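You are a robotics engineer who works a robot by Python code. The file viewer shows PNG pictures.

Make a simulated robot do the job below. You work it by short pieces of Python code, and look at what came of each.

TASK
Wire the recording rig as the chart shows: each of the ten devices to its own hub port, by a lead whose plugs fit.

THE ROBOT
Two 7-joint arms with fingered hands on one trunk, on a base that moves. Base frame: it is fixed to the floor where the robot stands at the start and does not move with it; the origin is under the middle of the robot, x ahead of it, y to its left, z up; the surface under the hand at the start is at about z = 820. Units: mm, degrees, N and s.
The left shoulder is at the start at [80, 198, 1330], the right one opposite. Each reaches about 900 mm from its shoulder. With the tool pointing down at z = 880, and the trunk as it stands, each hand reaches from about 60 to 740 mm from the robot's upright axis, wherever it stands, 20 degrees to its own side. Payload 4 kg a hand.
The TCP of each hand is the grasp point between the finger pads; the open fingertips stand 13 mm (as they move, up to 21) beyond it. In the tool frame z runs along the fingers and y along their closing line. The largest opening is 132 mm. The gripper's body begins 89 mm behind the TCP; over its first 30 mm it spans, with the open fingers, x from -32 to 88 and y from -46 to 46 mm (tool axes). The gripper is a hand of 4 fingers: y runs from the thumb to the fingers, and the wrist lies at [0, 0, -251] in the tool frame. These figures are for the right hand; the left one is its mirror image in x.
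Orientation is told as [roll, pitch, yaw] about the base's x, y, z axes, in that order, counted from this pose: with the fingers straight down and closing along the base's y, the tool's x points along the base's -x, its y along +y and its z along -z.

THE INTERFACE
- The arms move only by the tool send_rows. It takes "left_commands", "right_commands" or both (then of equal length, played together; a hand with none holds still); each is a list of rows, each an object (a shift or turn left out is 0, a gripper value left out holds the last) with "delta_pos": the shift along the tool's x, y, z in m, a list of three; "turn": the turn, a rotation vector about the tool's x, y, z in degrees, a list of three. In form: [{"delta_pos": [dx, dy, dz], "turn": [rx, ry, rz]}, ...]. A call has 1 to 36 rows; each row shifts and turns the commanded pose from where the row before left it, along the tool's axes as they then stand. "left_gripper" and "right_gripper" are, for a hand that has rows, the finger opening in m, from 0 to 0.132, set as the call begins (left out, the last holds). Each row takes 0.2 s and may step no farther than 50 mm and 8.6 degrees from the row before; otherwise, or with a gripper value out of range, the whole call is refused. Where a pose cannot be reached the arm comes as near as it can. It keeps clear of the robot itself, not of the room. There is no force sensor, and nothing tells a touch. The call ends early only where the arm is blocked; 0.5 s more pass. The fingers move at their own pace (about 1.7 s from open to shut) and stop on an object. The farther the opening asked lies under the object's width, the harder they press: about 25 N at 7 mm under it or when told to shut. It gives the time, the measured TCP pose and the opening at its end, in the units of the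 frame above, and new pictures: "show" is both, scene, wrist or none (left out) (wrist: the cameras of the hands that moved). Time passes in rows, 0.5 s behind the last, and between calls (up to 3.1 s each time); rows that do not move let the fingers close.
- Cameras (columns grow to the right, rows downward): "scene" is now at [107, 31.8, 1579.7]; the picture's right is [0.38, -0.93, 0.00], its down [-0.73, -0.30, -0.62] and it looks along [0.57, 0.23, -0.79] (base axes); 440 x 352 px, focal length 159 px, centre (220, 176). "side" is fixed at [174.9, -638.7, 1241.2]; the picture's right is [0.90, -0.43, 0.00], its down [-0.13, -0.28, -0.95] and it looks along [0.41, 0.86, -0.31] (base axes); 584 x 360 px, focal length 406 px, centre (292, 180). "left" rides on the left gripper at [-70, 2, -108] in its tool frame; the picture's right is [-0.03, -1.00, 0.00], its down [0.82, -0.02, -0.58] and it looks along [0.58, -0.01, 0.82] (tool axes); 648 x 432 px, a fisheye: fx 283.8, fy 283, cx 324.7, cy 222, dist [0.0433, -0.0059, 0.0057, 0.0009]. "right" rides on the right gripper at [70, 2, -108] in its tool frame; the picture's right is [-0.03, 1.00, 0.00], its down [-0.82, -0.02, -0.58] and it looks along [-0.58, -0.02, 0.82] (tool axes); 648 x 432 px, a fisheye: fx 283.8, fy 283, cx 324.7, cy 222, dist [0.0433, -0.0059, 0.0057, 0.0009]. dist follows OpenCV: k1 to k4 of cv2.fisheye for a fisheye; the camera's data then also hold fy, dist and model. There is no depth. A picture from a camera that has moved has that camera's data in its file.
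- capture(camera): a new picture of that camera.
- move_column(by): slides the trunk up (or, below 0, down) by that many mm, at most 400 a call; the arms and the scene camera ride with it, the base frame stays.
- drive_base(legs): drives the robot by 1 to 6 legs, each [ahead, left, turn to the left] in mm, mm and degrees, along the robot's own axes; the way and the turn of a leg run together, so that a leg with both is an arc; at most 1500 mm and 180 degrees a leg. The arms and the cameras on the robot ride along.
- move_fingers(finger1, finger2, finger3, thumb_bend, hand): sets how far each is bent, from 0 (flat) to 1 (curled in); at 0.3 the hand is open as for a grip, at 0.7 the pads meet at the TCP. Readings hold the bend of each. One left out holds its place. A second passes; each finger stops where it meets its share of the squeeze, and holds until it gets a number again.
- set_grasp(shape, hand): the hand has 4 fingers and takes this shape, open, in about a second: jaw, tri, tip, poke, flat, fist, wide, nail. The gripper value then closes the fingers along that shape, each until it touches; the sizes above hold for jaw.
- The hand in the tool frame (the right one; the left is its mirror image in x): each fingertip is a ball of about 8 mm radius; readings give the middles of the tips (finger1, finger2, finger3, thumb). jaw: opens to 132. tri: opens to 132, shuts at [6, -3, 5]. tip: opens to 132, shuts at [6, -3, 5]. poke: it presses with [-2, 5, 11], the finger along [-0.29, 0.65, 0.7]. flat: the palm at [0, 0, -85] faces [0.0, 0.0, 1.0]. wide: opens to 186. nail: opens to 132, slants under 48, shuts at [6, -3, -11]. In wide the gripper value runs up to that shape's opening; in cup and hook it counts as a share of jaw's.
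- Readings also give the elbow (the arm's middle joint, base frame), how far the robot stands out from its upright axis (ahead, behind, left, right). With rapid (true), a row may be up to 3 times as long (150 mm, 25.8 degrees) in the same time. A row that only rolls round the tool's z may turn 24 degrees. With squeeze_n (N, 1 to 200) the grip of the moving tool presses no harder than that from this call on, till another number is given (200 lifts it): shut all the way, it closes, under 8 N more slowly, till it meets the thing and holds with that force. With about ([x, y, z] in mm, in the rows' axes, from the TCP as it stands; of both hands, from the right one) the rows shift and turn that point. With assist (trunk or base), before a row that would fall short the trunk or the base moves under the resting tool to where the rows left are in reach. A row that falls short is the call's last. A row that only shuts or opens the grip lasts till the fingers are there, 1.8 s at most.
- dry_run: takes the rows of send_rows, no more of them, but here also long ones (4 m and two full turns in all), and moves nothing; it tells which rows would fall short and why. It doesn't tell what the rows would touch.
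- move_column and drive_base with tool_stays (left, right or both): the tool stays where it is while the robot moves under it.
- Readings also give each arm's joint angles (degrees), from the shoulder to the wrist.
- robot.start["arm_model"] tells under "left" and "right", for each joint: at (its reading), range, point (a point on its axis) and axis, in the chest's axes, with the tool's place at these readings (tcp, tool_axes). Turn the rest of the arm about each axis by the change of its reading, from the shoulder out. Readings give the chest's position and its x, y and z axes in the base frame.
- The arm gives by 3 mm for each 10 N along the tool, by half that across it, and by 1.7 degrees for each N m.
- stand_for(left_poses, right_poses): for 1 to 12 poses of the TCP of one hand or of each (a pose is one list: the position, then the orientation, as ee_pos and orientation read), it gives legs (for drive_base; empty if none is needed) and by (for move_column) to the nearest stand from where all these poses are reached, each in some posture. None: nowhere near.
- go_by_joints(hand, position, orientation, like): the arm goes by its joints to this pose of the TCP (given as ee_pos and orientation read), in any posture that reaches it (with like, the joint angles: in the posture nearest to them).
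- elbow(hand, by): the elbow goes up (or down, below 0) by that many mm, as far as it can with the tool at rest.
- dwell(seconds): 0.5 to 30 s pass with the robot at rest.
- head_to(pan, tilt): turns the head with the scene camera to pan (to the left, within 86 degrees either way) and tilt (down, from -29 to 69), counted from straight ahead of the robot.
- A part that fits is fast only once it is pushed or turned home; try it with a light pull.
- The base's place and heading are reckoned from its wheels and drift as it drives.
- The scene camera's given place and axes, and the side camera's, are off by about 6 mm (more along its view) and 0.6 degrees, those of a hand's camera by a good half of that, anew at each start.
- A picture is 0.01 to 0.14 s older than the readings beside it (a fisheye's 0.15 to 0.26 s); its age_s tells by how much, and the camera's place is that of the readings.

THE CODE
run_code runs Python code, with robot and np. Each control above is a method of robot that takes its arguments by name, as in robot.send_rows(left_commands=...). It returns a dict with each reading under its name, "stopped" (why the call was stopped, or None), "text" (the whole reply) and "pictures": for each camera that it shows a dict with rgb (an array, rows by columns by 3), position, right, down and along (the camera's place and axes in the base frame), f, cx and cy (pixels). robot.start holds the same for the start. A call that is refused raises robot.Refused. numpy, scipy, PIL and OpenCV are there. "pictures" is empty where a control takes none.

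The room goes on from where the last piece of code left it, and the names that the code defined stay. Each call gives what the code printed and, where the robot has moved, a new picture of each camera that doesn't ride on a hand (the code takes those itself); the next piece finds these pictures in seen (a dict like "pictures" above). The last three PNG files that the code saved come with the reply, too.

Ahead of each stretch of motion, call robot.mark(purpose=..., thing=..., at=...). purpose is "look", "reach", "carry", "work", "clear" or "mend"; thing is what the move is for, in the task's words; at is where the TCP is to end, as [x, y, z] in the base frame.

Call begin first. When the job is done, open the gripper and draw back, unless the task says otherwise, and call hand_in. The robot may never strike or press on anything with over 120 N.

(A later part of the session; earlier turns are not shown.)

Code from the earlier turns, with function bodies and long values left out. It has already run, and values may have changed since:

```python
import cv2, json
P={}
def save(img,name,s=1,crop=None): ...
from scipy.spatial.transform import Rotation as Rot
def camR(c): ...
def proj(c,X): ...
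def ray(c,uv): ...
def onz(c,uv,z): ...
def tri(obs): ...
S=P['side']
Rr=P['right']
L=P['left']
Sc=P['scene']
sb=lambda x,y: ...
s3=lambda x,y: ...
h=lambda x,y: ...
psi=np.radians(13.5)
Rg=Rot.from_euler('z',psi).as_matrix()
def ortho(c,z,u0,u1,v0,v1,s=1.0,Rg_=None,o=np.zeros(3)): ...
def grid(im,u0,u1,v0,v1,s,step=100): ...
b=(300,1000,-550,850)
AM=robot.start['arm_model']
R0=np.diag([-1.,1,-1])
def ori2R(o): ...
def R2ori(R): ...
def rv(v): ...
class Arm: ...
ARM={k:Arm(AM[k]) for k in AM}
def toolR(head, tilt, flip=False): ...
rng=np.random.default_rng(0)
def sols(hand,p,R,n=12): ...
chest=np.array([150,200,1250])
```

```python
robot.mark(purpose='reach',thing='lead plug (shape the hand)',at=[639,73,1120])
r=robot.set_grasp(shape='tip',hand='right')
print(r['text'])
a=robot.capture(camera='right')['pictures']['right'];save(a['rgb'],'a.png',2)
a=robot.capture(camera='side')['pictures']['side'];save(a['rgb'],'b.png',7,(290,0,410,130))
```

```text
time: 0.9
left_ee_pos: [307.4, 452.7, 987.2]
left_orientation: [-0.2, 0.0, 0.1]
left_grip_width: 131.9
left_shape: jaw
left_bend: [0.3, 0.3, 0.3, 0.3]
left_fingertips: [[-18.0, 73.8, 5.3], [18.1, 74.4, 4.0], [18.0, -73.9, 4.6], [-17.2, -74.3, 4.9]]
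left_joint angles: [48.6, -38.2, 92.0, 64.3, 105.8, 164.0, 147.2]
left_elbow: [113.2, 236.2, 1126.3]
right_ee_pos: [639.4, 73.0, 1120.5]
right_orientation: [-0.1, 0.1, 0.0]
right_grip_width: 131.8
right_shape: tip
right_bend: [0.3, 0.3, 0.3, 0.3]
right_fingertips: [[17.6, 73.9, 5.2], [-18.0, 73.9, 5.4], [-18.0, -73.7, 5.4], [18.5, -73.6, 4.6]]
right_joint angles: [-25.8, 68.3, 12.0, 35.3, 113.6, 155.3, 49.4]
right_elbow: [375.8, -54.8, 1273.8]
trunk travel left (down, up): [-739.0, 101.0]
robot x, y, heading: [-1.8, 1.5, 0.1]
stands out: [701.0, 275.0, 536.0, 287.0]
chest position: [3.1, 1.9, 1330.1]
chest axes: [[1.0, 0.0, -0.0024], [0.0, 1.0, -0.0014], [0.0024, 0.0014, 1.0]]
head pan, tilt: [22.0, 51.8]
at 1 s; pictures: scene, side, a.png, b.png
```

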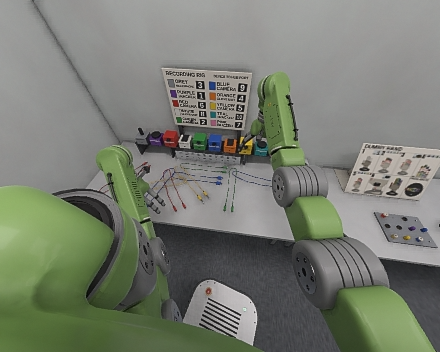

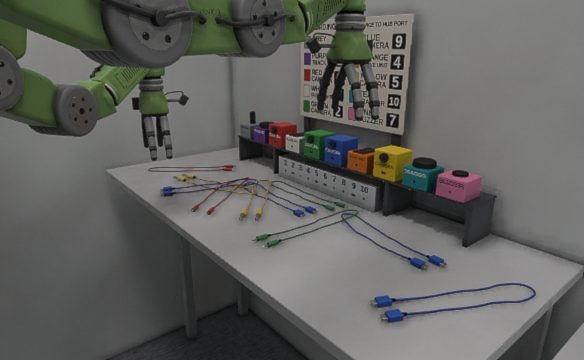

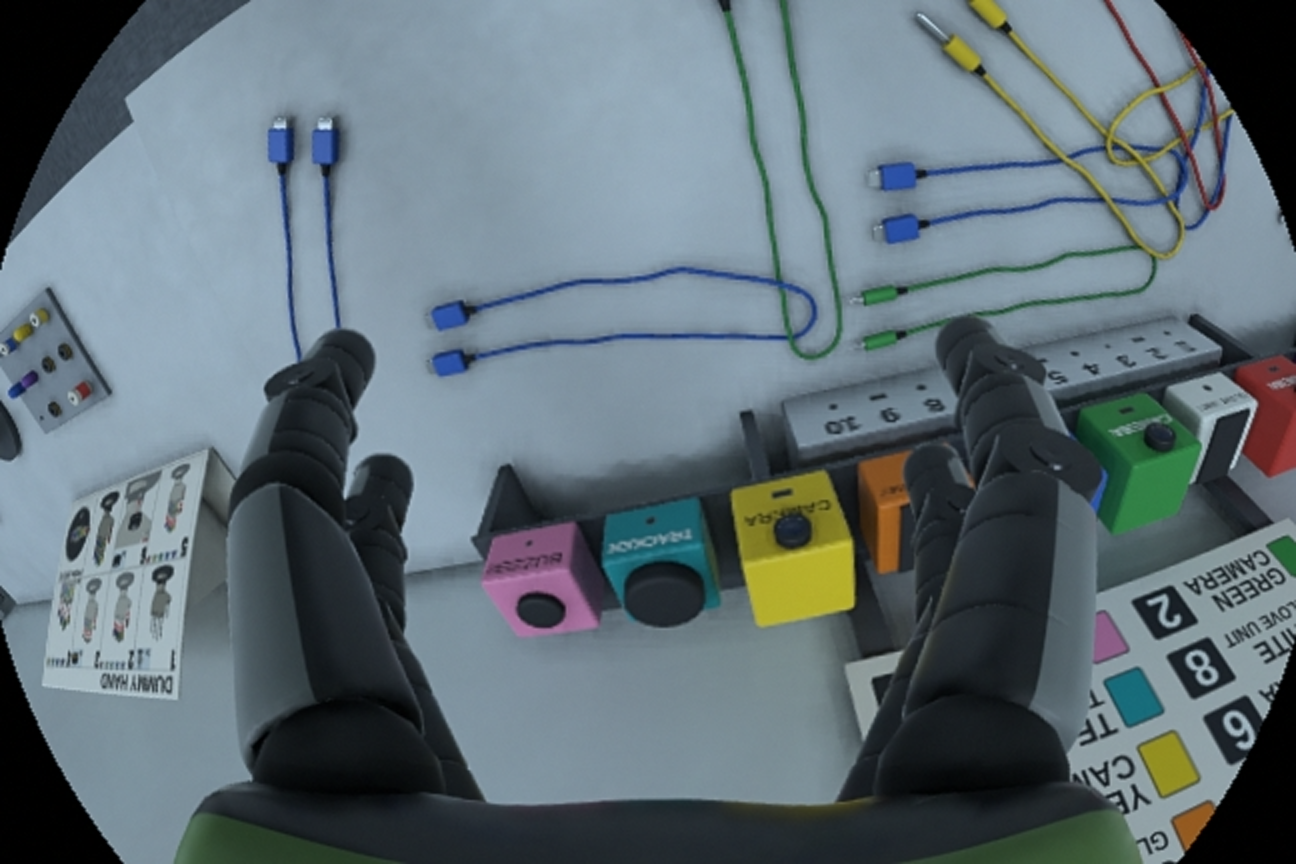

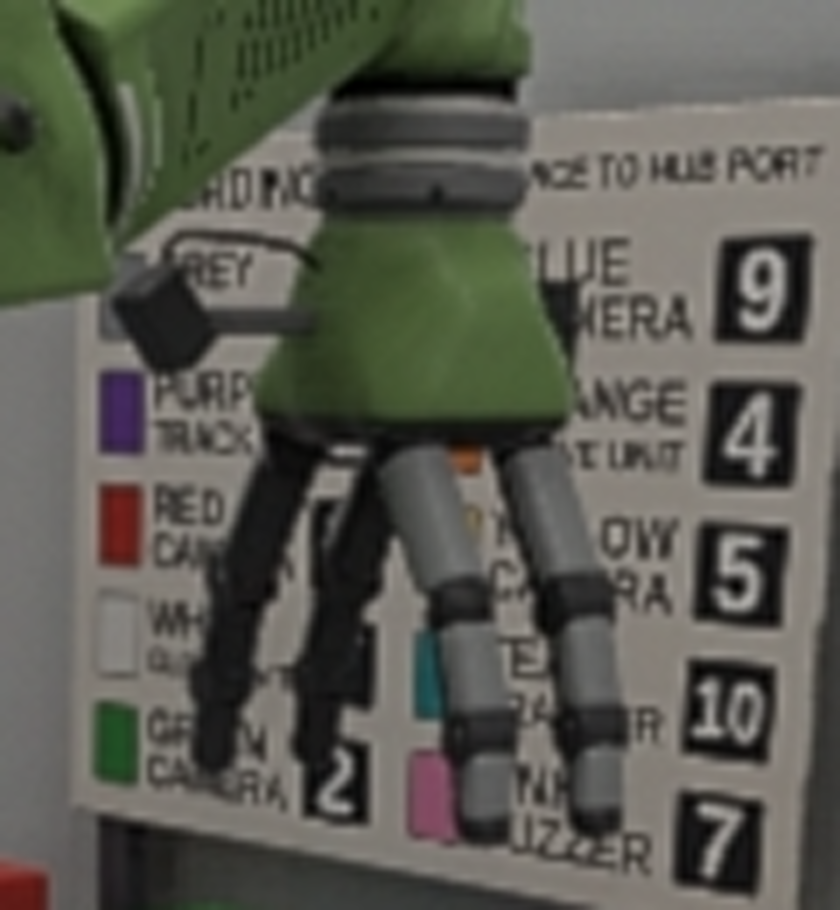

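```python
def wristR(hand,head,tilt): return toolR(head,tilt,flip=(hand=='left'))
QN={'right':np.array([0,20,20,50,90,130,50.]),'left':np.array([0,20,20,50,90,130,-50.])}
def ikfree(hand,p,R,q0=None):
    a=ARM[hand];rg=a.rg.copy();a.rg[6]=[-400,400];a.rg[5]=[10,164]
    q,ok=a.ik(p,R,QN[hand] if q0 is None else q0,it=100);a.rg=rg;return q,ok
picks={'BlueA':((527,-293),157),'BlueB':((728,-272),-92),'GreenA':((508,46),180),'GreenB':((797,75),-90),'BlueC':((668,100),-90),'YelA':((583,163),-135),'RedA':((465,315),-140),'BlueD':((462,465),165),'YelB':((550,580),100),'RedB':((750,610),-35)}
ins={'h10':(800,24,852),'h5':(800,218,852),'h1':(800,374,852),'pink':(800,-219,940),'blue':(800,150,940),'white':(800,339,940),'grey':(800,615,940)}
for chest in [np.array([220,200,1330]),np.array([200,100,1330])]:
  print(chest)
  for hand in ['right','left']:
    for n,(p,hd) in picks.items():
        q,ok=ikfree(hand,np.r_[p,835]-chest,wristR(hand,hd,8)); 
        if ok: print(hand,n,hd,q.round())
    for n,p in ins.items():
        q,ok=ikfree(hand,np.r_[p]-chest,wristR(hand,0,8)); 
        if ok: print(hand,n,q.round())
```

```text
[ 220  200 1330]
right BlueA 157 [  50.  -17.   64.   51.  128.  132. -165.]
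right BlueB -92 [ 29.  23.  10.  69. 130. 122. 110.]
right GreenA 180 [-10. -41.  48.  98. 121. 148. 221.]
right GreenB -90 [-12.  31.   1.  69. 126. 128. 145.]
right BlueC -90 [-20.   7.   6.  97. 110. 150. 135.]
right YelA -135 [-31. -14.  37.  84. 113. 154. 190.]
right RedA -140 [-60.  -9.  38.  77. 121. 150. 229.]
right BlueD 165 [-66.  23.  11.  67. 142. 129. 307.]
right h10 [ -3.  14.  21.  72. 138. 122.  51.]
right h5 [-25.  30.   4.  68. 137. 118.  75.]
right h1 [-39.  61. -11.  34. 147.  93. 102.]
right pink [ 25.  22.  31.  58. 134. 133.  17.]
right blue [-18.  22.  21.  75. 121. 143.  50.]
right white [-36.  50.  -3.  61. 131. 126.  81.]
left GreenA 180 [-55.   5.  22.  79. 130. 144. -90.]
left GreenB -90 [-30.  52.  -9.  46. 155. 102.  -2.]
left BlueC -90 [-35.  20.   2.  86. 141. 128.  -9.]
left YelA -135 [-34.  -2.  17.  95. 130. 146. -67.]
left RedA -140 [-17. -40.  31. 116. 130. 144. -88.]
left BlueD 165 [  17.  -57.   59.   97.  126.  134. -172.]
left YelB 100 [  30.  -41.   65.   76.  131.  120. -242.]
left RedB -35 [ 29.  20.  13.  70. 145. 123. -15.]
left h10 [-38.  62. -14.  36. 147.  93. 101.]
left h5 [-21.  31.  -4.  78. 136. 121.  69.]
left h1 [ -3.  22.   3.  83. 136. 125.  49.]
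left blue [-28.  39.  -1.  77. 123. 139.  63.]
left white [ -7.  24.  11.  87. 117. 150.  34.]
left grey [ 25.  32.  10.  74. 130. 140.  12.]
[ 200  100 1330]
right BlueA 157 [  36.  -31.   68.   62.  127.  135. -154.]
right BlueB -92 [ 17.  19.  10.  75. 126. 128. 117.]
right GreenA 180 [-29. -30.  47.  89. 124. 149. 239.]
right GreenB -90 [-22.  46.  -7.  54. 133. 118. 162.]
right BlueC -90 [-31.  20.   1.  85. 116. 144. 152.]
right YelA -135 [-41.   6.  25.  75. 118. 150. 204.]
right RedA -140 [-64.  18.  18.  66. 129. 140. 240.]
right BlueD 165 [-69.  64. -13.  27. 160.  95. 323.]
right h10 [-14.  25.  11.  68. 138. 118.  64.]
right h5 [-33.  52.  -7.  46. 144. 101.  92.]
right pink [ 14.  20.  31.  63. 131. 136.  26.]
right blue [-27.  40.   5.  67. 128. 133.  67.]
left GreenA 180 [ -43.  -12.   35.   85.  125.  150. -106.]
left GreenB -90 [-20.  42.  -4.  56. 151. 112. -16.]
left BlueC -90 [-22.  13.   5.  91. 138. 134. -25.]
left YelA -135 [-18. -13.  30.  91. 128. 148. -84.]
left RedA -140 [  11.  -47.   47.  103.  128.  143. -116.]
left BlueD 165 [  36.  -45.   63.   83.  124.  134. -192.]
left YelB 100 [  42.  -23.   61.   62.  133.  118. -253.]
left RedB -35 [ 37.  40.   4.  49. 152. 110. -17.]
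left h10 [-29.  46.  -9.  60. 141. 109.  84.]
left h5 [ -9.  28.  -0.  78. 137. 121.  57.]
left h1 [  9.  26.   4.  75. 140. 121.  40.]
left blue [-17.  35.   1.  82. 122. 143.  50.]
left white [  5.  29.   5.  85. 122. 147.  26.]
left grey [ 33.  49.   1.  55. 142. 122.  15.]
at 1 s; pictures: none, as the robot has not moved
```

```python
robot.mark(purpose='reach',thing='lead plug (shape the hand)',at=[639,73,1120])
def fing(r,hand): print(hand,r[hand+'_shape'],r[hand+'_grip_width'],r[hand+'_bend'],np.array(r[hand+'_fingertips']).tolist(),r['stopped'])
r=robot.set_grasp(shape='wide',hand='right');fing(r,'right')
r=robot.move_fingers(finger2=0.6,finger3=0.6,hand='right');fing(r,'right')
a=robot.capture(camera='right')['pictures']['right'];save(a['rgb'],'a.png',2)
a=robot.capture(camera='side')['pictures']['side'];save(a['rgb'],'b.png',7,(290,0,410,130))
```

```text
right wide 185.9 [0.02, 0.02, 0.02, 0.0] [[19.0, 102.5, -12.0], [-18.2, 101.9, -11.6], [-17.2, -101.9, -12.3], [17.9, -101.3, -14.4]] None
right fingers 188.6 [0.02, 0.48, 0.48, 0.0] [[19.0, 102.5, -12.0], [-18.5, 42.1, 11.6], [-18.5, -41.6, 12.8], [17.9, -101.3, -14.4]] None
at 4 s; pictures: scene, side, a.png, b.png
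```

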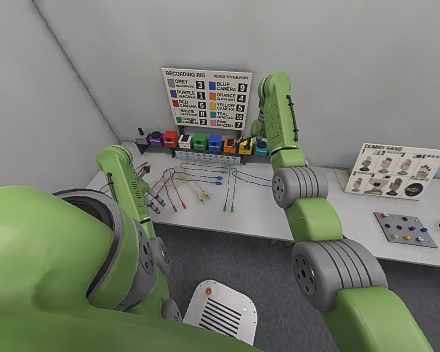

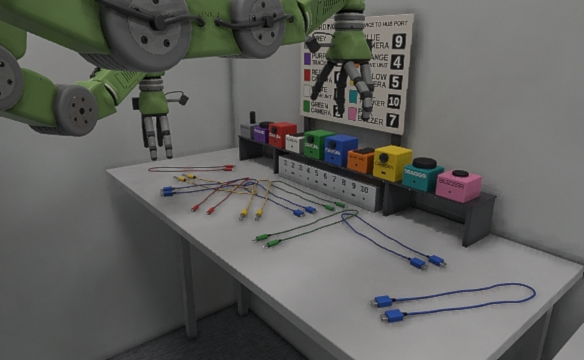

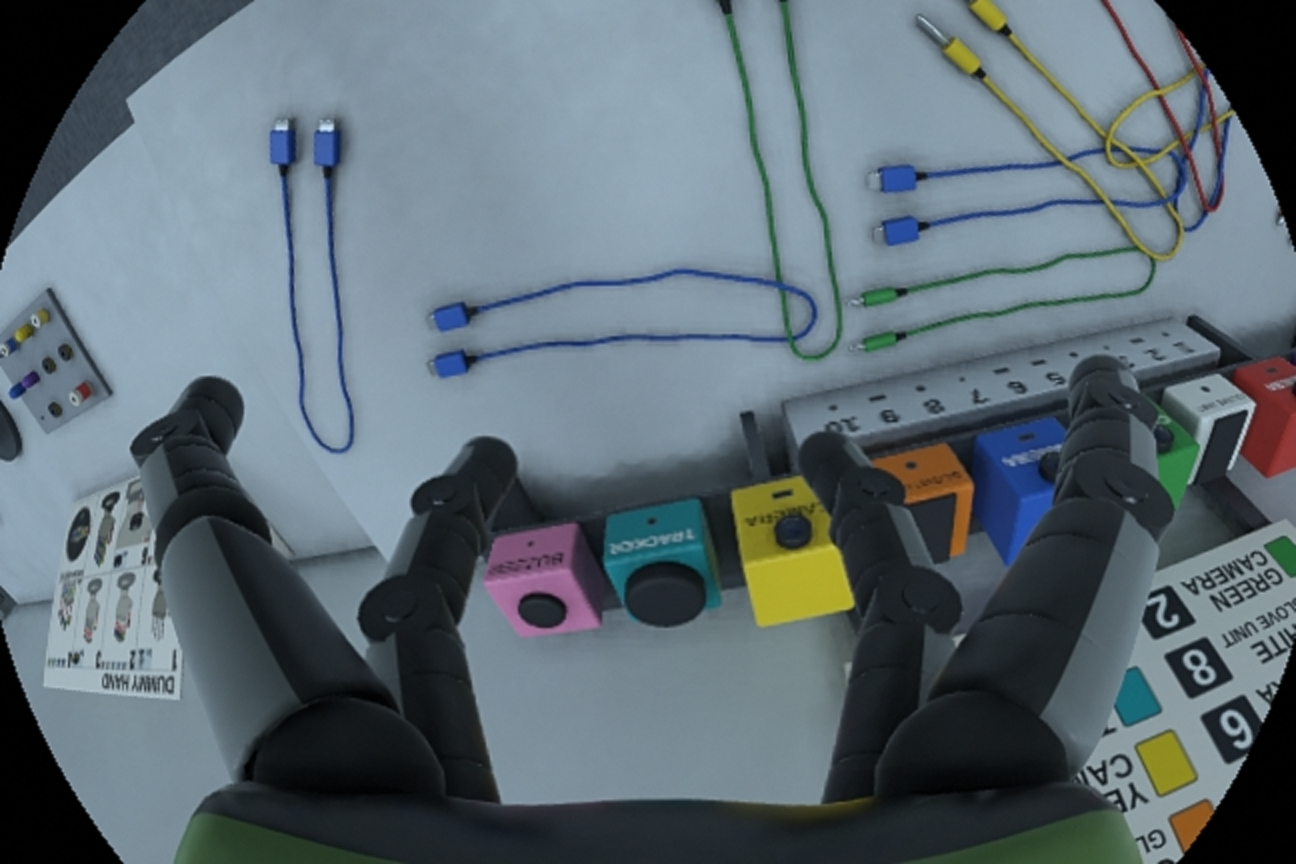

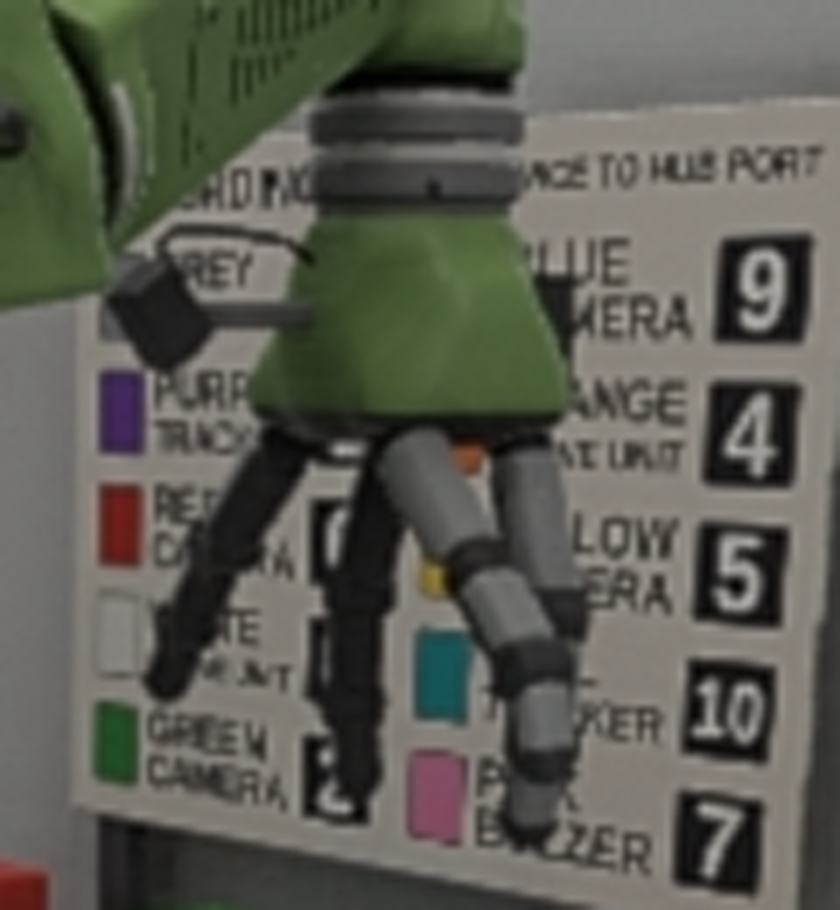

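```python
r=robot.capture(camera='right');print(r['text'])
save(r['pictures']['right']['rgb'],'a.png',2)
```

```text
taken
at 4 s; pictures: a.png
```

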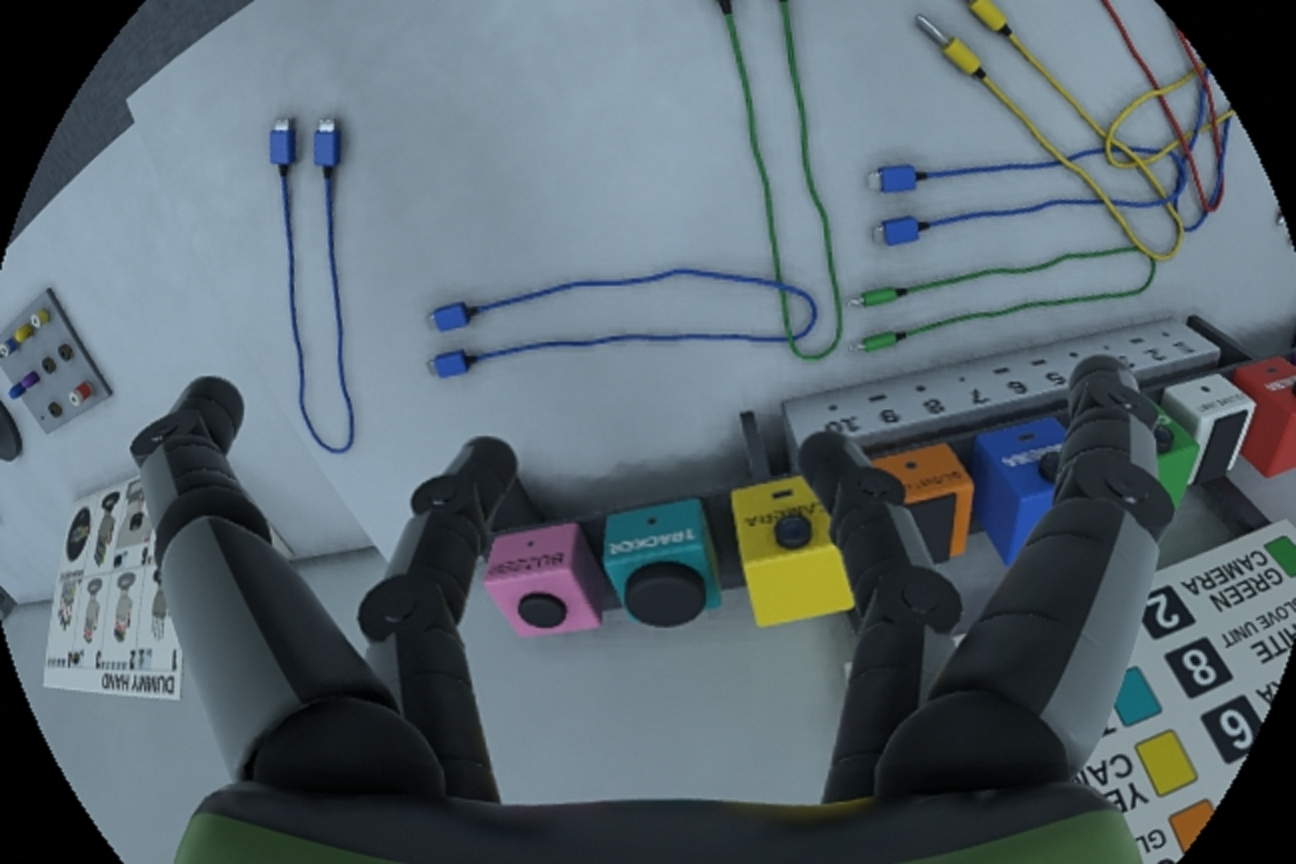

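```python
print('table corner',onz(L,h(86,432),820)@Rg, onz(S,s3(320,511),820)@Rg, onz(S,s3(716,443),820)@Rg)
print('floor/wall',onz(L,[h(523,510),h(440,312),h(820,460)],0)@Rg)
print('base front',tri([(L,h(855,253)),(Sc,(209,291))]))
print(onz(Sc,[(210,280),(230,288),(250,300)],250))
print('chart',tri([(S,s3(1210,405)),(Rr,h(846,664))])[0]@Rg)
print('left plugs',onz(L,[h(368,168),h(448,172),h(783,74),h(218,82),h(188,22)],826)@Rg)
# stand search for the first leads
def margin(hand,q):
    rg=ARM[hand].rg;return np.minimum(q-rg[:,0],rg[:,1]-q)
def stretch(hand,q):
    ps=ARM[hand].fk(q)[2];return np.linalg.norm(ps[5]-ps[1])
def chk(hand,chest,lst,tilt=15):
    for n,p,hd in lst:
        R=wristR(hand,hd,tilt);tp=np.array([-18 if hand=='right' else 18,0,8.])
        q,ok=ikfree(hand,np.array(p)-R@tp-chest,R);print(hand,n,ok,q.round(),round(stretch(hand,q)))
for ch in [(240,280,1330),(240,280,1280)]:
    chk('left',np.array(ch),[('RedB',(750,610,828),-35),('h1',(817,374,852),0),('purple',(817,523,940),0),('grey',(817,615,940),0),('GreenB',(758,77,828),-90),('h3',(817,296,852),0),('BlueC',(707,100,828),-90),('h6',(817,179,852),0)])
```

```text
table corner [[393.17 843.83 820.  ]] [[385.57 867.05 820.  ]] [[949.55 870.93 820.  ]]
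floor/wall [[-422.93  882.      0.  ]
 [ 146.68  876.58    0.  ]
 [-421.23  109.69    0.  ]]
base front (array([135.42, 116.2 , 211.42]), [array([-2.03,  2.52]), array([ 1.28, -1.13])])
[[ 185.37  138.81  250.  ]
 [ 194.81   -7.13  250.  ]
 [ 183.33 -151.47  250.  ]]
chart [ 926.54  -14.9  1022.46]
left plugs [[476.18 491.4  826.  ]
 [461.05 452.64 826.  ]
 [470.95 294.13 826.  ]
 [551.07 557.58 826.  ]
 [589.1  563.88 826.  ]]
left RedB True [ 27.   5.  14.  88. 150. 124. -12.] 481
left h1 True [-14.  16.   1.  95. 136. 120.  62.] 487
left purple True [  6.  16.   9. 101. 124. 146.  26.] 443
left grey True [ 19.  19.   9.  97. 129. 143.  18.] 462
left GreenB True [-36.  42.  -8.  61. 160. 104.   3.] 599
left h3 True [-23.  22.  -2.  90. 134. 118.  72.] 509
left BlueC True [-37.  28.  -4.  78. 155. 114.   1.] 551
left h6 True [-36.  35.  -7.  76. 135. 111.  88.] 561
left RedB True [ 27.   6.  16.  93. 141. 139. -19.] 457
left h1 True [-14.  19.   1. 100. 127. 134.  53.] 465
left purple True [  6.   8.  34.  89. 115. 156.  17.] 429
left grey True [ 19.  15.  27.  88. 119. 156.   8.] 449
left GreenB True [-35.  40.  -5.  68. 154. 116.  -1.] 580
left h3 True [-23.  24.  -1.  95. 126. 131.  63.] 488
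left BlueC True [-37.  29.  -2.  84. 148. 127.  -5.] 529
left h6 True [-36.  36.  -6.  82. 128. 124.  80.] 542
at 4 s; pictures: none, as the robot has not moved
```

```python
ST={}
def upd(r):
    global ST
    if 'left_ee_pos' in r: ST=r
    if r.get('stopped'): print('STOPPED:',r['stopped'])
    return r
tgt=Rg@np.array([240,240,0.])
robot.mark(purpose='reach',thing='red lead for the purple tracker',at=(Rg@np.array([547,692,987.])).round().tolist())
r=upd(robot.move_fingers(finger1=0,thumb_bend=0,finger2=0.6,finger3=0.6,hand='left'));fing(r,'left');fing(r,'right')
r=upd(robot.drive_base(legs=[[float(tgt[0]),float(tgt[1]),13.5]],tool_stays='right'))
print(r['text'])
def cap(c): return robot.capture(camera=c)['pictures'][c]
L1=cap('left');R1=cap('right');save(L1['rgb'],'a.png',2)
```

```text
left fingers 187.1 [0.0, 0.6, 0.6, 0.23] [[-17.7, 104.0, -13.5], [17.8, 24.0, 5.9], [17.4, -24.0, 5.8], [-17.6, -98.7, -11.2]] None
right fingers 188.6 [0.02, 0.6, 0.6, 0.0] [[19.0, 102.5, -12.0], [-18.4, 24.8, 4.6], [-18.1, -25.0, 4.6], [17.9, -101.3, -14.4]] None
time: 9.3
left_ee_pos: [327.7, 595.3, 988.3]
left_orientation: [-0.1, 0.1, 5.4]
left_grip_width: 187.1
left_shape: fingers
left_bend: [0.0, 0.6, 0.6, 0.23]
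left_fingertips: [[-17.7, 104.0, -13.5], [17.8, 24.0, 5.9], [17.4, -24.0, 5.8], [-17.6, -98.7, -11.2]]
left_joint angles: [48.6, -38.6, 92.3, 64.4, 105.6, 164.1, 147.0]
left_elbow: [156.7, 362.8, 1127.0]
right_ee_pos: [636.2, 66.4, 1122.7]
right_orientation: [0.2, 0.1, -0.2]
right_grip_width: 188.6
right_shape: fingers
right_bend: [0.02, 0.6, 0.6, 0.0]
right_fingertips: [[19.0, 102.5, -12.0], [-18.4, 24.8, 4.6], [-18.1, -25.0, 4.6], [17.9, -101.3, -14.4]]
right_joint angles: [-10.9, 20.2, 89.1, 9.1, 104.9, 165.1, 31.1]
right_elbow: [362.1, -15.3, 1261.9]
trunk travel left (down, up): [-739.0, 101.0]
robot x, y, heading: [65.8, 120.8, 5.2]
stands out: [623.0, 275.0, 566.0, 277.0]
chest position: [67.4, 118.1, 1329.3]
chest axes: [[0.9957, 0.0927, -0.0018], [-0.0927, 0.9957, -0.0005], [0.0018, 0.0006, 1.0]]
head pan, tilt: [22.0, 51.8]
cut short: leg 1
at 9 s; pictures: scene, side, a.png
```

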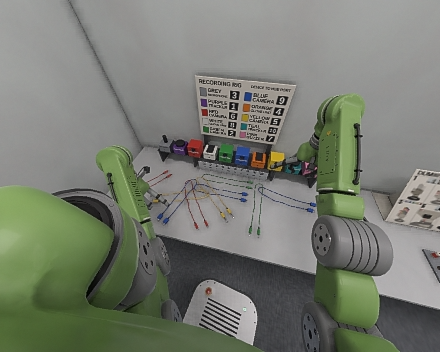

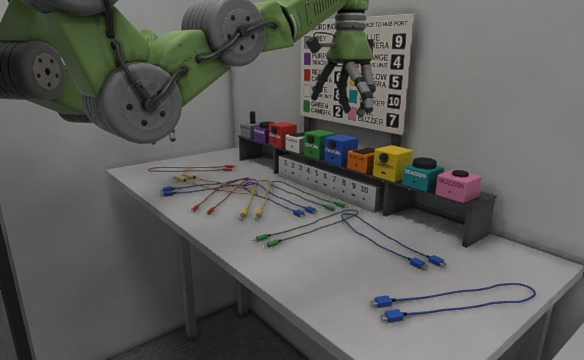

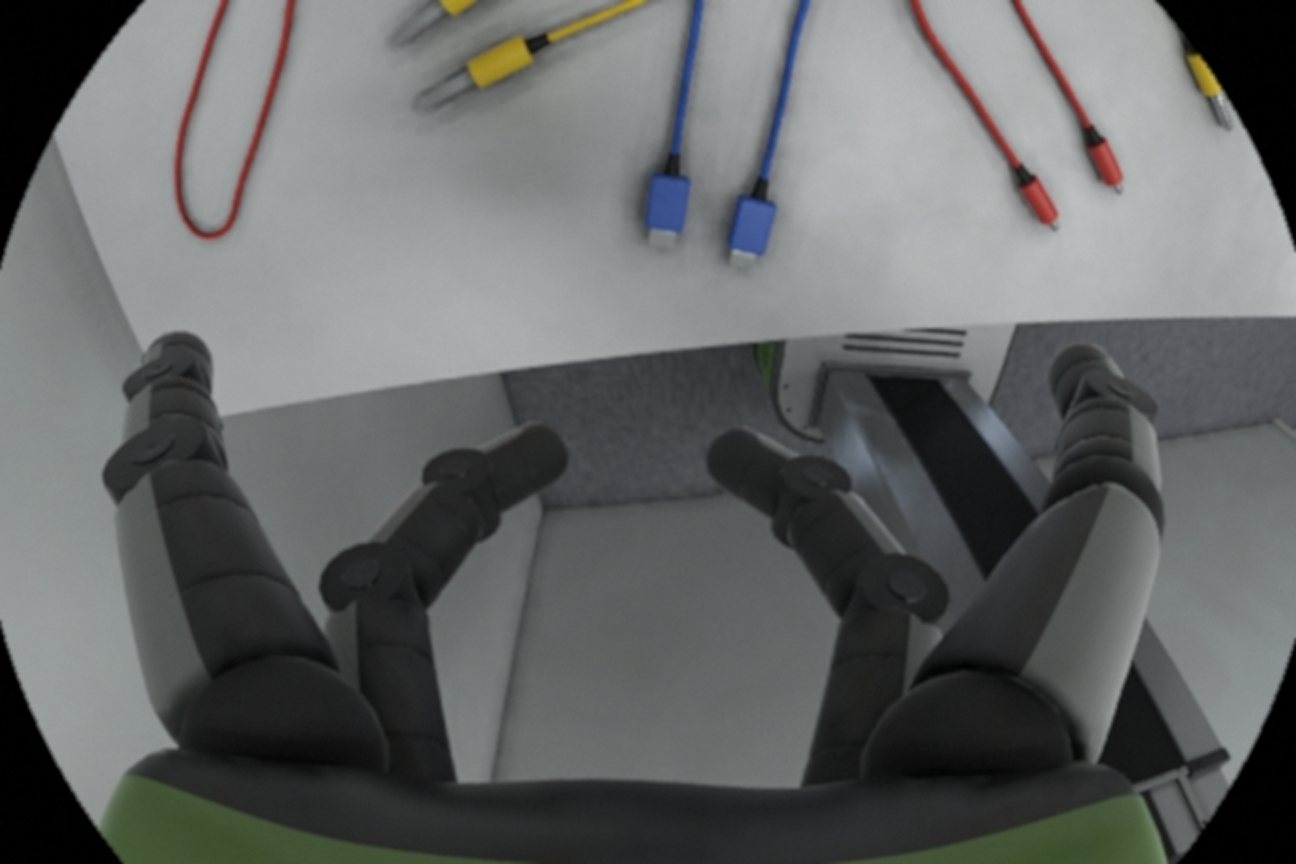

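```python
def pose(hand,r=None):
    r=ST if r is None else r
    return np.array(r[hand+'_ee_pos'],float),ori2R(r[hand+'_orientation'])
def intool(c,hand,r=None):
    p,R=pose(hand,r);d=dict(c);d['position']=R.T@(c['position']-p)
    for k in ['right','down','along']: d[k]=R.T@c[k]
    return d
def onplane(c,uv,n,d0):
    d=ray(c,uv);n=np.array(n,float);return c['position']+d*((d0-c['position']@n)/(d@n))[:,None]
Lt=intool(L1,'left');Rt=intool(R1,'right')
print({k:Lt[k] for k in ['position','right','down','along']});print({k:Rt[k] for k in ['position','right','down','along']})
print(onplane(Lt,[h(457,463),h(362,572),h(815,473),h(905,583)],[1,0,0],8))
print(onplane(Lt,[h(538,455),h(737,458)],[1,0,0],18))
print(proj(Lt,ST['left_fingertips'])*2)
save(L1['rgb'],'a.png',5,(140,190,500,400));save(R1['rgb'],'b.png',2)
```

```text
{'position': array([ -71.37,    0.28, -107.73]), 'right': array([-0.02, -1.  , -0.  ]), 'down': array([ 0.82, -0.02, -0.58]), 'along': array([ 0.58, -0.01,  0.82])}
{'position': array([  68.59,    2.93, -106.27]), 'right': array([-0.02,  1.  ,  0.  ]), 'down': array([-0.82, -0.02, -0.58]), 'along': array([-0.58, -0.01,  0.82])}
[[  8.    43.72  -4.76]
 [  8.    54.08 -40.41]
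 [  8.   -40.42  -5.95]
 [  8.   -51.14 -40.54]]
[[ 18.    27.78  12.6 ]
 [ 18.   -25.29  12.97]]
[[ 197.33  389.87]
 [ 548.35  470.15]
 [ 735.78  472.72]
 [1066.58  401.7 ]]
at 9 s; pictures: a.png, b.png
```

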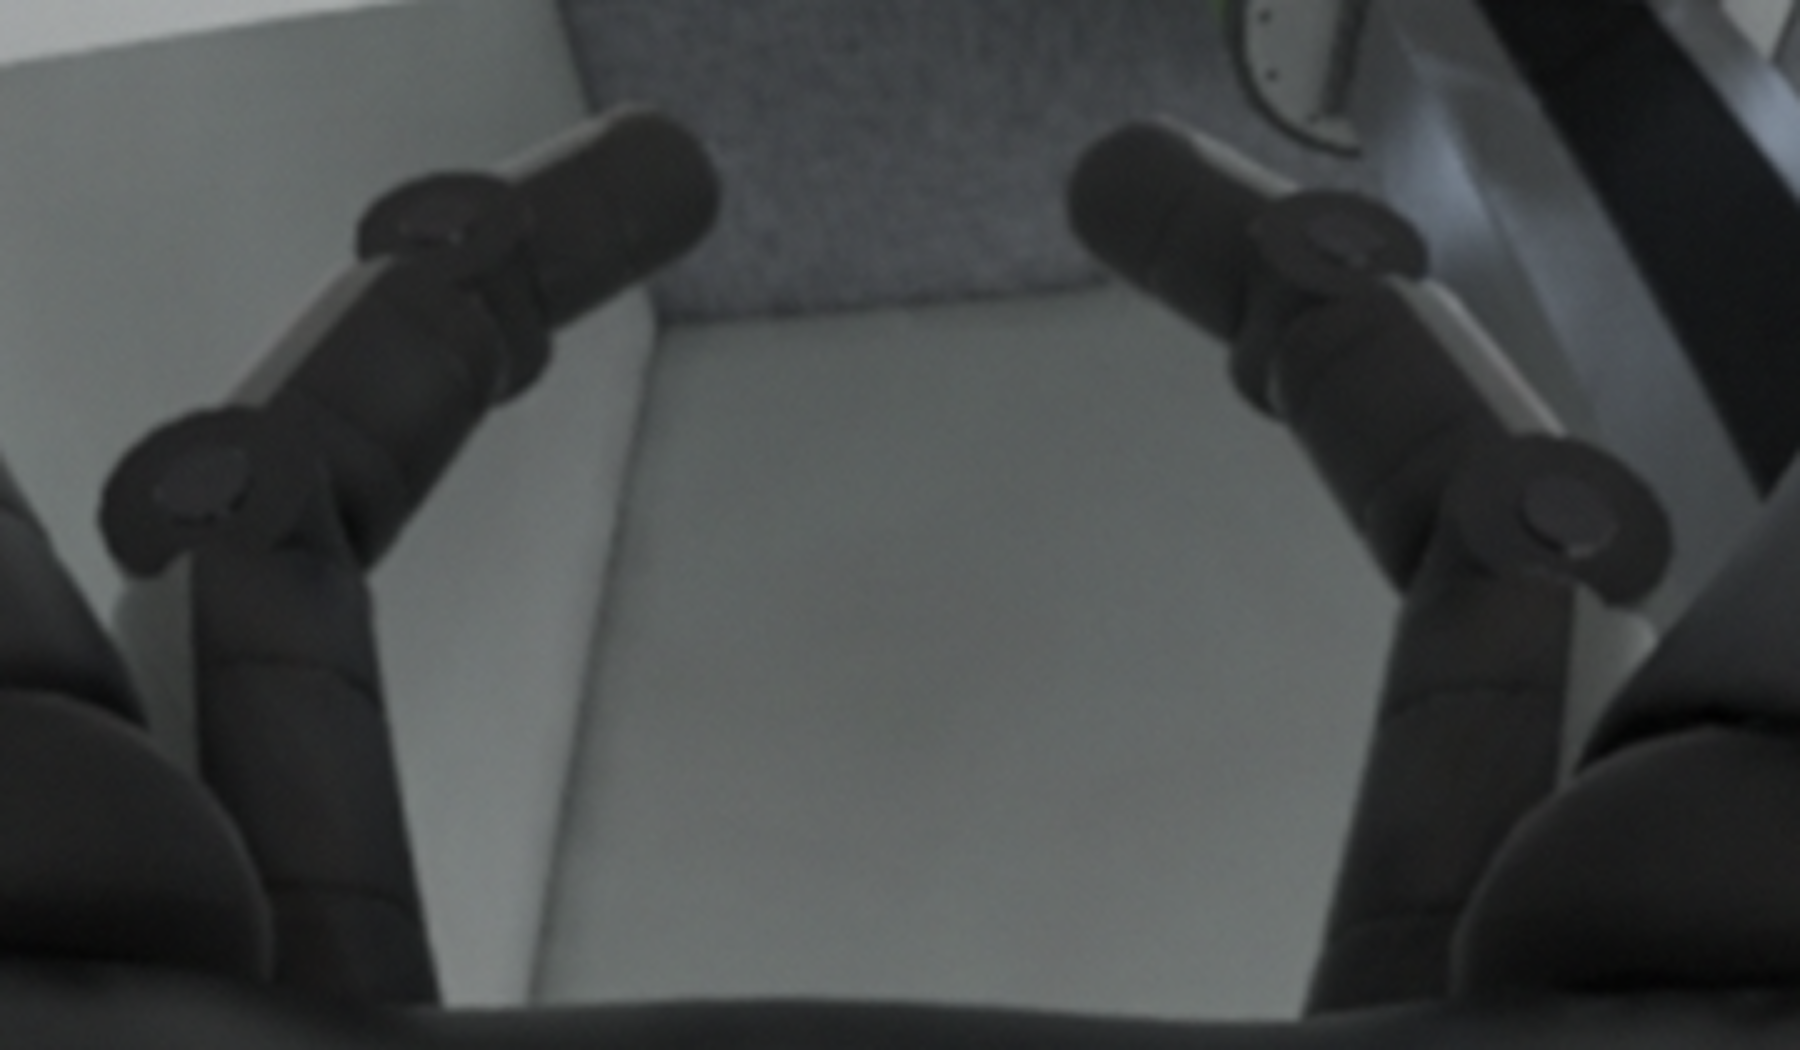

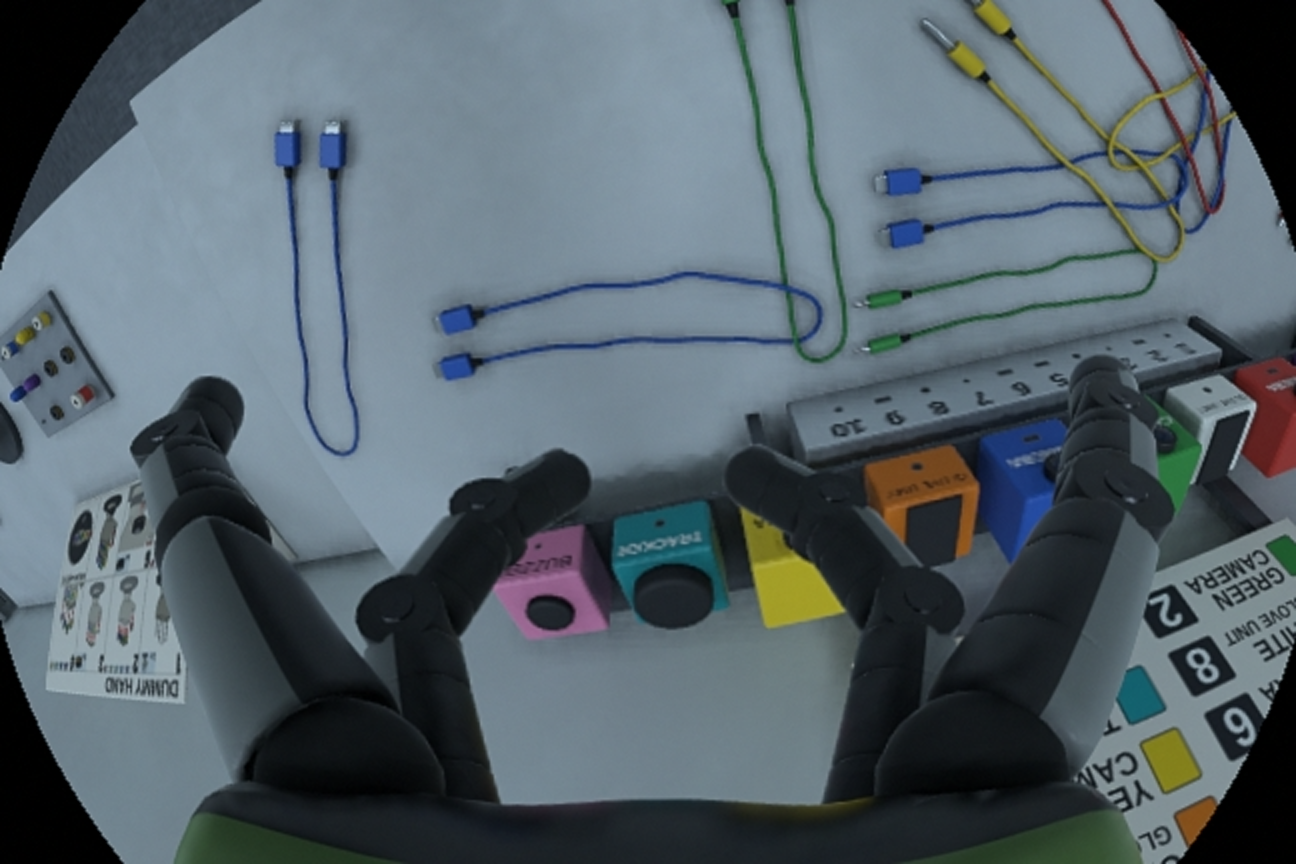

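```python
from scipy.interpolate import PchipInterpolator
RIG={'psi':13.5,'o':np.zeros(3)}
def Rz(a): return Rot.from_euler('z',a,degrees=True).as_matrix()
def r2b(p): return Rz(RIG['psi'])@np.array(p,float)+RIG['o']
def b2r(p): return (np.array(p,float)-RIG['o'])@Rz(RIG['psi'])
TP={'right':np.array([-18,0,5.]),'left':np.array([18,0,5.])}
def w2pose(hand,w):
    # w = u,v,z of pinch, heading, tilt, roll (about the plug's axis)
    R=Rz(RIG['psi']+w[3])@Rot.from_euler('x',w[5],degrees=True).as_matrix()@wristR(hand,0,w[4])
    return r2b(w[:3])-R@TP[hand],R
def pose2w(hand,p,R,near=0):
    M=Rz(-RIG['psi'])@R@wristR(hand,0,0).T
    hd,ro,ti=Rot.from_matrix(M).as_euler('ZXY',degrees=True)
    hd+=360*round((near-hd)/360)
    return np.r_[b2r(p+R@TP[hand]),hd,-ti,ro]
CMD={};HD={'left':172,'right':-13}
def resync(hand): CMD[hand]=pose(hand)
def curw(hand): return pose2w(hand,*CMD[hand],HD[hand])
def measw(hand): return pose2w(hand,*pose(hand),HD[hand])
def plan(hand,ws,step=42,ang=8.0,n=None,ease=True):
    W=np.array([curw(hand)]+[list(w)+[0]*(6-len(w)) for w in ws],float)
    seg=np.maximum(np.linalg.norm(np.diff(W[:,:3],axis=0),axis=1)/step,np.linalg.norm(np.diff(W[:,3:],axis=0),axis=1)/ang)+1e-3
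    t=np.r_[0,np.cumsum(seg)]
    f=PchipInterpolator(t,W) if len(W)>2 else (lambda x:W[0]+np.outer(x/t[-1],W[1]-W[0]))
    tt=np.linspace(0,t[-1],300);D=f(tt)
    ds=np.maximum(np.linalg.norm(np.diff(D[:,:3],axis=0),axis=1)/step,np.linalg.norm(np.diff(D[:,3:],axis=0),axis=1)/ang)+1e-9
    s=np.r_[0,np.cumsum(ds)]
    if n is None: n=max(1,int(np.ceil(s[-1]+(1 if ease and s[-1]>1 else 0))))
    wt=np.ones(n)
    if ease and n>2: wt[0]=wt[-1]=.5
    ss=np.cumsum(wt)/wt.sum()*s[-1]
    return f(np.interp(ss,s,tt))
def torows(hand,Ws):
    p,R=CMD[hand];rows=[]
    for w in Ws:
        p2,R2=w2pose(hand,w)
        rows.append({'delta_pos':(R.T@(p2-p)/1000).tolist(),'turn':Rot.from_matrix(R.T@R2).as_rotvec(degrees=True).tolist()});p,R=p2,R2
    return rows
def run(plans,dry=False,**kw):
    n=len(next(iter(plans.values())));k=int(np.ceil(n/36));r=None
    for idx in np.array_split(np.arange(n),k):
        args={hd+'_commands':torows(hd,W[idx]) for hd,W in plans.items()}
        if dry: return robot.dry_run(**args)['text']
        r=upd(robot.send_rows(**args,**kw))
        for hd,W in plans.items():
            CMD[hd]=w2pose(hd,W[idx[-1]]);HD[hd]=W[idx[-1]][3]
        extra=[l for l in r['text'].split('\n') if l.split(':')[0] not in robot.start]
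        if extra: print(extra)
        if r['stopped'] or any('short' in l for l in extra): break
    for hd in plans: print(hd,'w',measw(hd),'err',measw(hd)-curw(hd),'q',np.round(ST[hd+'_joint angles']).astype(int))
    return r
def go(hand,ws,dry=False,kw={},**k): return run({hand:plan(hand,ws,**k)},dry=dry,**kw)
def mark(purpose,thing,hand,w): robot.mark(purpose=purpose,thing=thing,at=w2pose(hand,list(w)+[0]*(6-len(w)))[0].round().tolist())
def base():
    x,y,a=ST['robot x, y, heading'];return b2r([x,y,0])[:2],a-RIG['psi']
def rel(w):
    b,a=base();p=Rz(a)@np.array(w[:3],float);return [p[0]+b[0],p[1]+b[1],w[2],w[3]+a,w[4],0]
def drive(u,v,a=0,**kw):
    b,a0=base();d=Rz(-a0)@np.array([u-b[0],v-b[1],0]);da=a-a0
    if abs(da)>.05:
        t=np.radians(da);V=np.array([[np.sin(t),-(1-np.cos(t))],[1-np.cos(t),np.sin(t)]])/t;d[:2]=np.linalg.solve(V,d[:2])
    r=upd(robot.drive_base(legs=[[float(d[0]),float(d[1]),float(da)]],**kw))
    for hd in ['left','right']: resync(hd)
    print('base',base(),[l for l in r['text'].split('\n') if l.split(':')[0] not in robot.start]);return r
resync('left');resync('right');print(curw('left'),curw('right'),base())
pl=plan('left',[rel([450,380,940,-35,15])]);pr=plan('right',[rel([400,-260,960,-20,15])],n=len(pl))
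print(len(pl),run({'left':pl,'right':pr},dry=True))
```

```text
[439.79 504.88 983.33 171.9    0.1    0.1 ] [ 651.61  -88.2  1117.67  -13.7    -0.1     0.2 ] (array([ 92.18, 102.1 ]), -8.3)
28 right hand would fall short: row 5, 6, 8, 10 (row 5: joint 3, 6 at its end (1 is at the shoulder); short by 13.0 mm and 1.0 degrees; another posture of the arm reaches the last pose; with assist the robot looks for a place from which the rows are in reach)
left fingertips at the last pose, as now bent (base frame): [[394.0, 470.0, 947.0], [468.0, 518.0, 938.0], [492.0, 560.0, 938.0], [495.0, 644.0, 945.0]]
right fingertips at the last pose, as now bent (base frame): [[477.0, 7.0, 967.0], [495.0, -77.0, 959.0], [483.0, -126.0, 959.0], [425.0, -189.0, 968.0]]
at 9 s; pictures: scene, side
```

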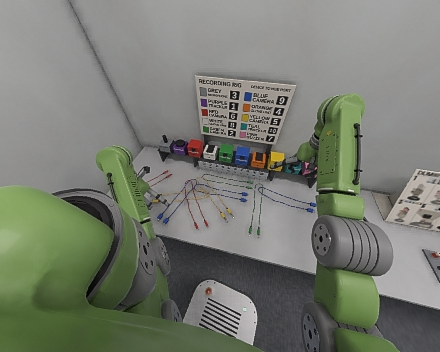

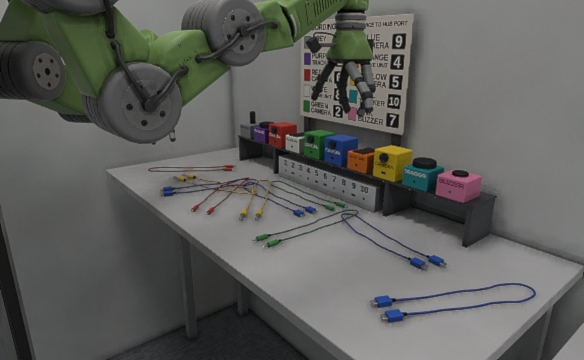

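```python
pr=plan('right',[[640,-120,1010,-18,15,0],rel([400,-270,950,-20,15])],n=len(pl))
t=run({'left':pl,'right':pr},dry=True);print(t)
if 'short' not in t:
    robot.mark(purpose='reach',thing='red lead for the purple tracker',at=r2b([690,620,945]).round().tolist())
    run({'left':pl,'right':pr})
    drive(240,240)
    L2=cap('left');R2=cap('right');save(L2['rgb'][::-1,::-1],'a.png',2);save(R2['rgb'][::-1,::-1],'b.png',2)
    print(curw('left'),curw('right'))
```

```text
right hand would fall short: row 26 (row 26: the arm would meet the robot's body; short by 7.0 mm and 0.0 degrees; another posture of the arm reaches the last pose; with assist the robot looks for a place from which the rows are in reach)
left fingertips at the last pose, as now bent (base frame): [[394.0, 470.0, 947.0], [468.0, 518.0, 938.0], [492.0, 560.0, 938.0], [495.0, 644.0, 945.0]]
right fingertips at the last pose, as now bent (base frame): [[478.0, -3.0, 956.0], [496.0, -87.0, 949.0], [484.0, -135.0, 949.0], [426.0, -199.0, 958.0]]
at 9 s; pictures: scene, side
```

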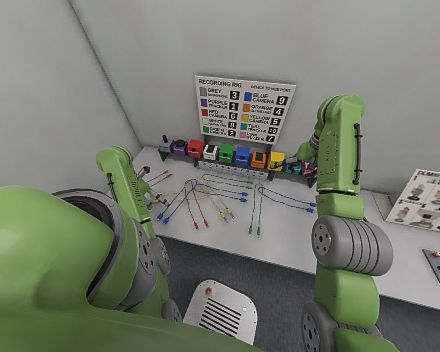

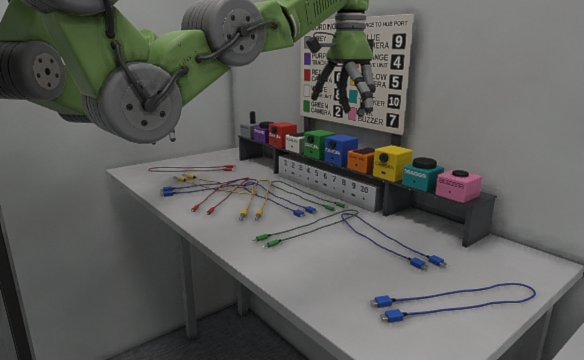

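```python
pr=plan('right',[[640,-130,1010,-18,15,0],rel([430,-320,950,-20,15])],n=len(pl))
t=run({'left':pl,'right':pr},dry=True);print(t)
if 'short' not in t:
    robot.mark(purpose='reach',thing='red lead for the purple tracker',at=r2b([690,620,945]).round().tolist())
    run({'left':pl,'right':pr})
    drive(240,240)
    L2=cap('left');R2=cap('right');save(L2['rgb'][::-1,::-1],'a.png',2);save(R2['rgb'][::-1,::-1],'b.png',2)
    print(curw('left'),curw('right'))
```

```text
every row is in reach
left fingertips at the last pose, as now bent (base frame): [[394.0, 470.0, 947.0], [468.0, 518.0, 938.0], [492.0, 560.0, 938.0], [495.0, 644.0, 945.0]]
right fingertips at the last pose, as now bent (base frame): [[512.0, -50.0, 957.0], [531.0, -134.0, 950.0], [518.0, -182.0, 950.0], [460.0, -246.0, 959.0]]
STOPPED: stopped in row 13 (right hand): the arm was blocked; the commanded pose is now the measured one
["left joints allow a turn about the tool's z of: [0.0, -90.0]", "right joints allow a turn about the tool's z of: [140.0, -230.0]", 'stopped in row 13 (right hand): the arm was blocked; the commanded pose is now the measured one']
left w [497.38 470.01 968.08  90.9    5.9    0.  ] err [-94.94  56.85  28.08 134.2   -9.1    0.  ] q [ 34 -44  95  64 116 146  94]
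right w [ 634.09 -141.47  999.53  -18.83   15.     -0.1 ] err [162.61 135.15  49.53   9.47   0.    -0.1 ] q [ -7 -11  73  59 124 136  55]
base (array([238.68, 229.52]), 0.5999999999999996) []
[584.52 660.02 967.21  99.52   5.7    0.2 ] [813.65  77.18 998.76 -10.15  14.8   -0.19]
at 15 s; pictures: scene, side, a.png, b.png
```

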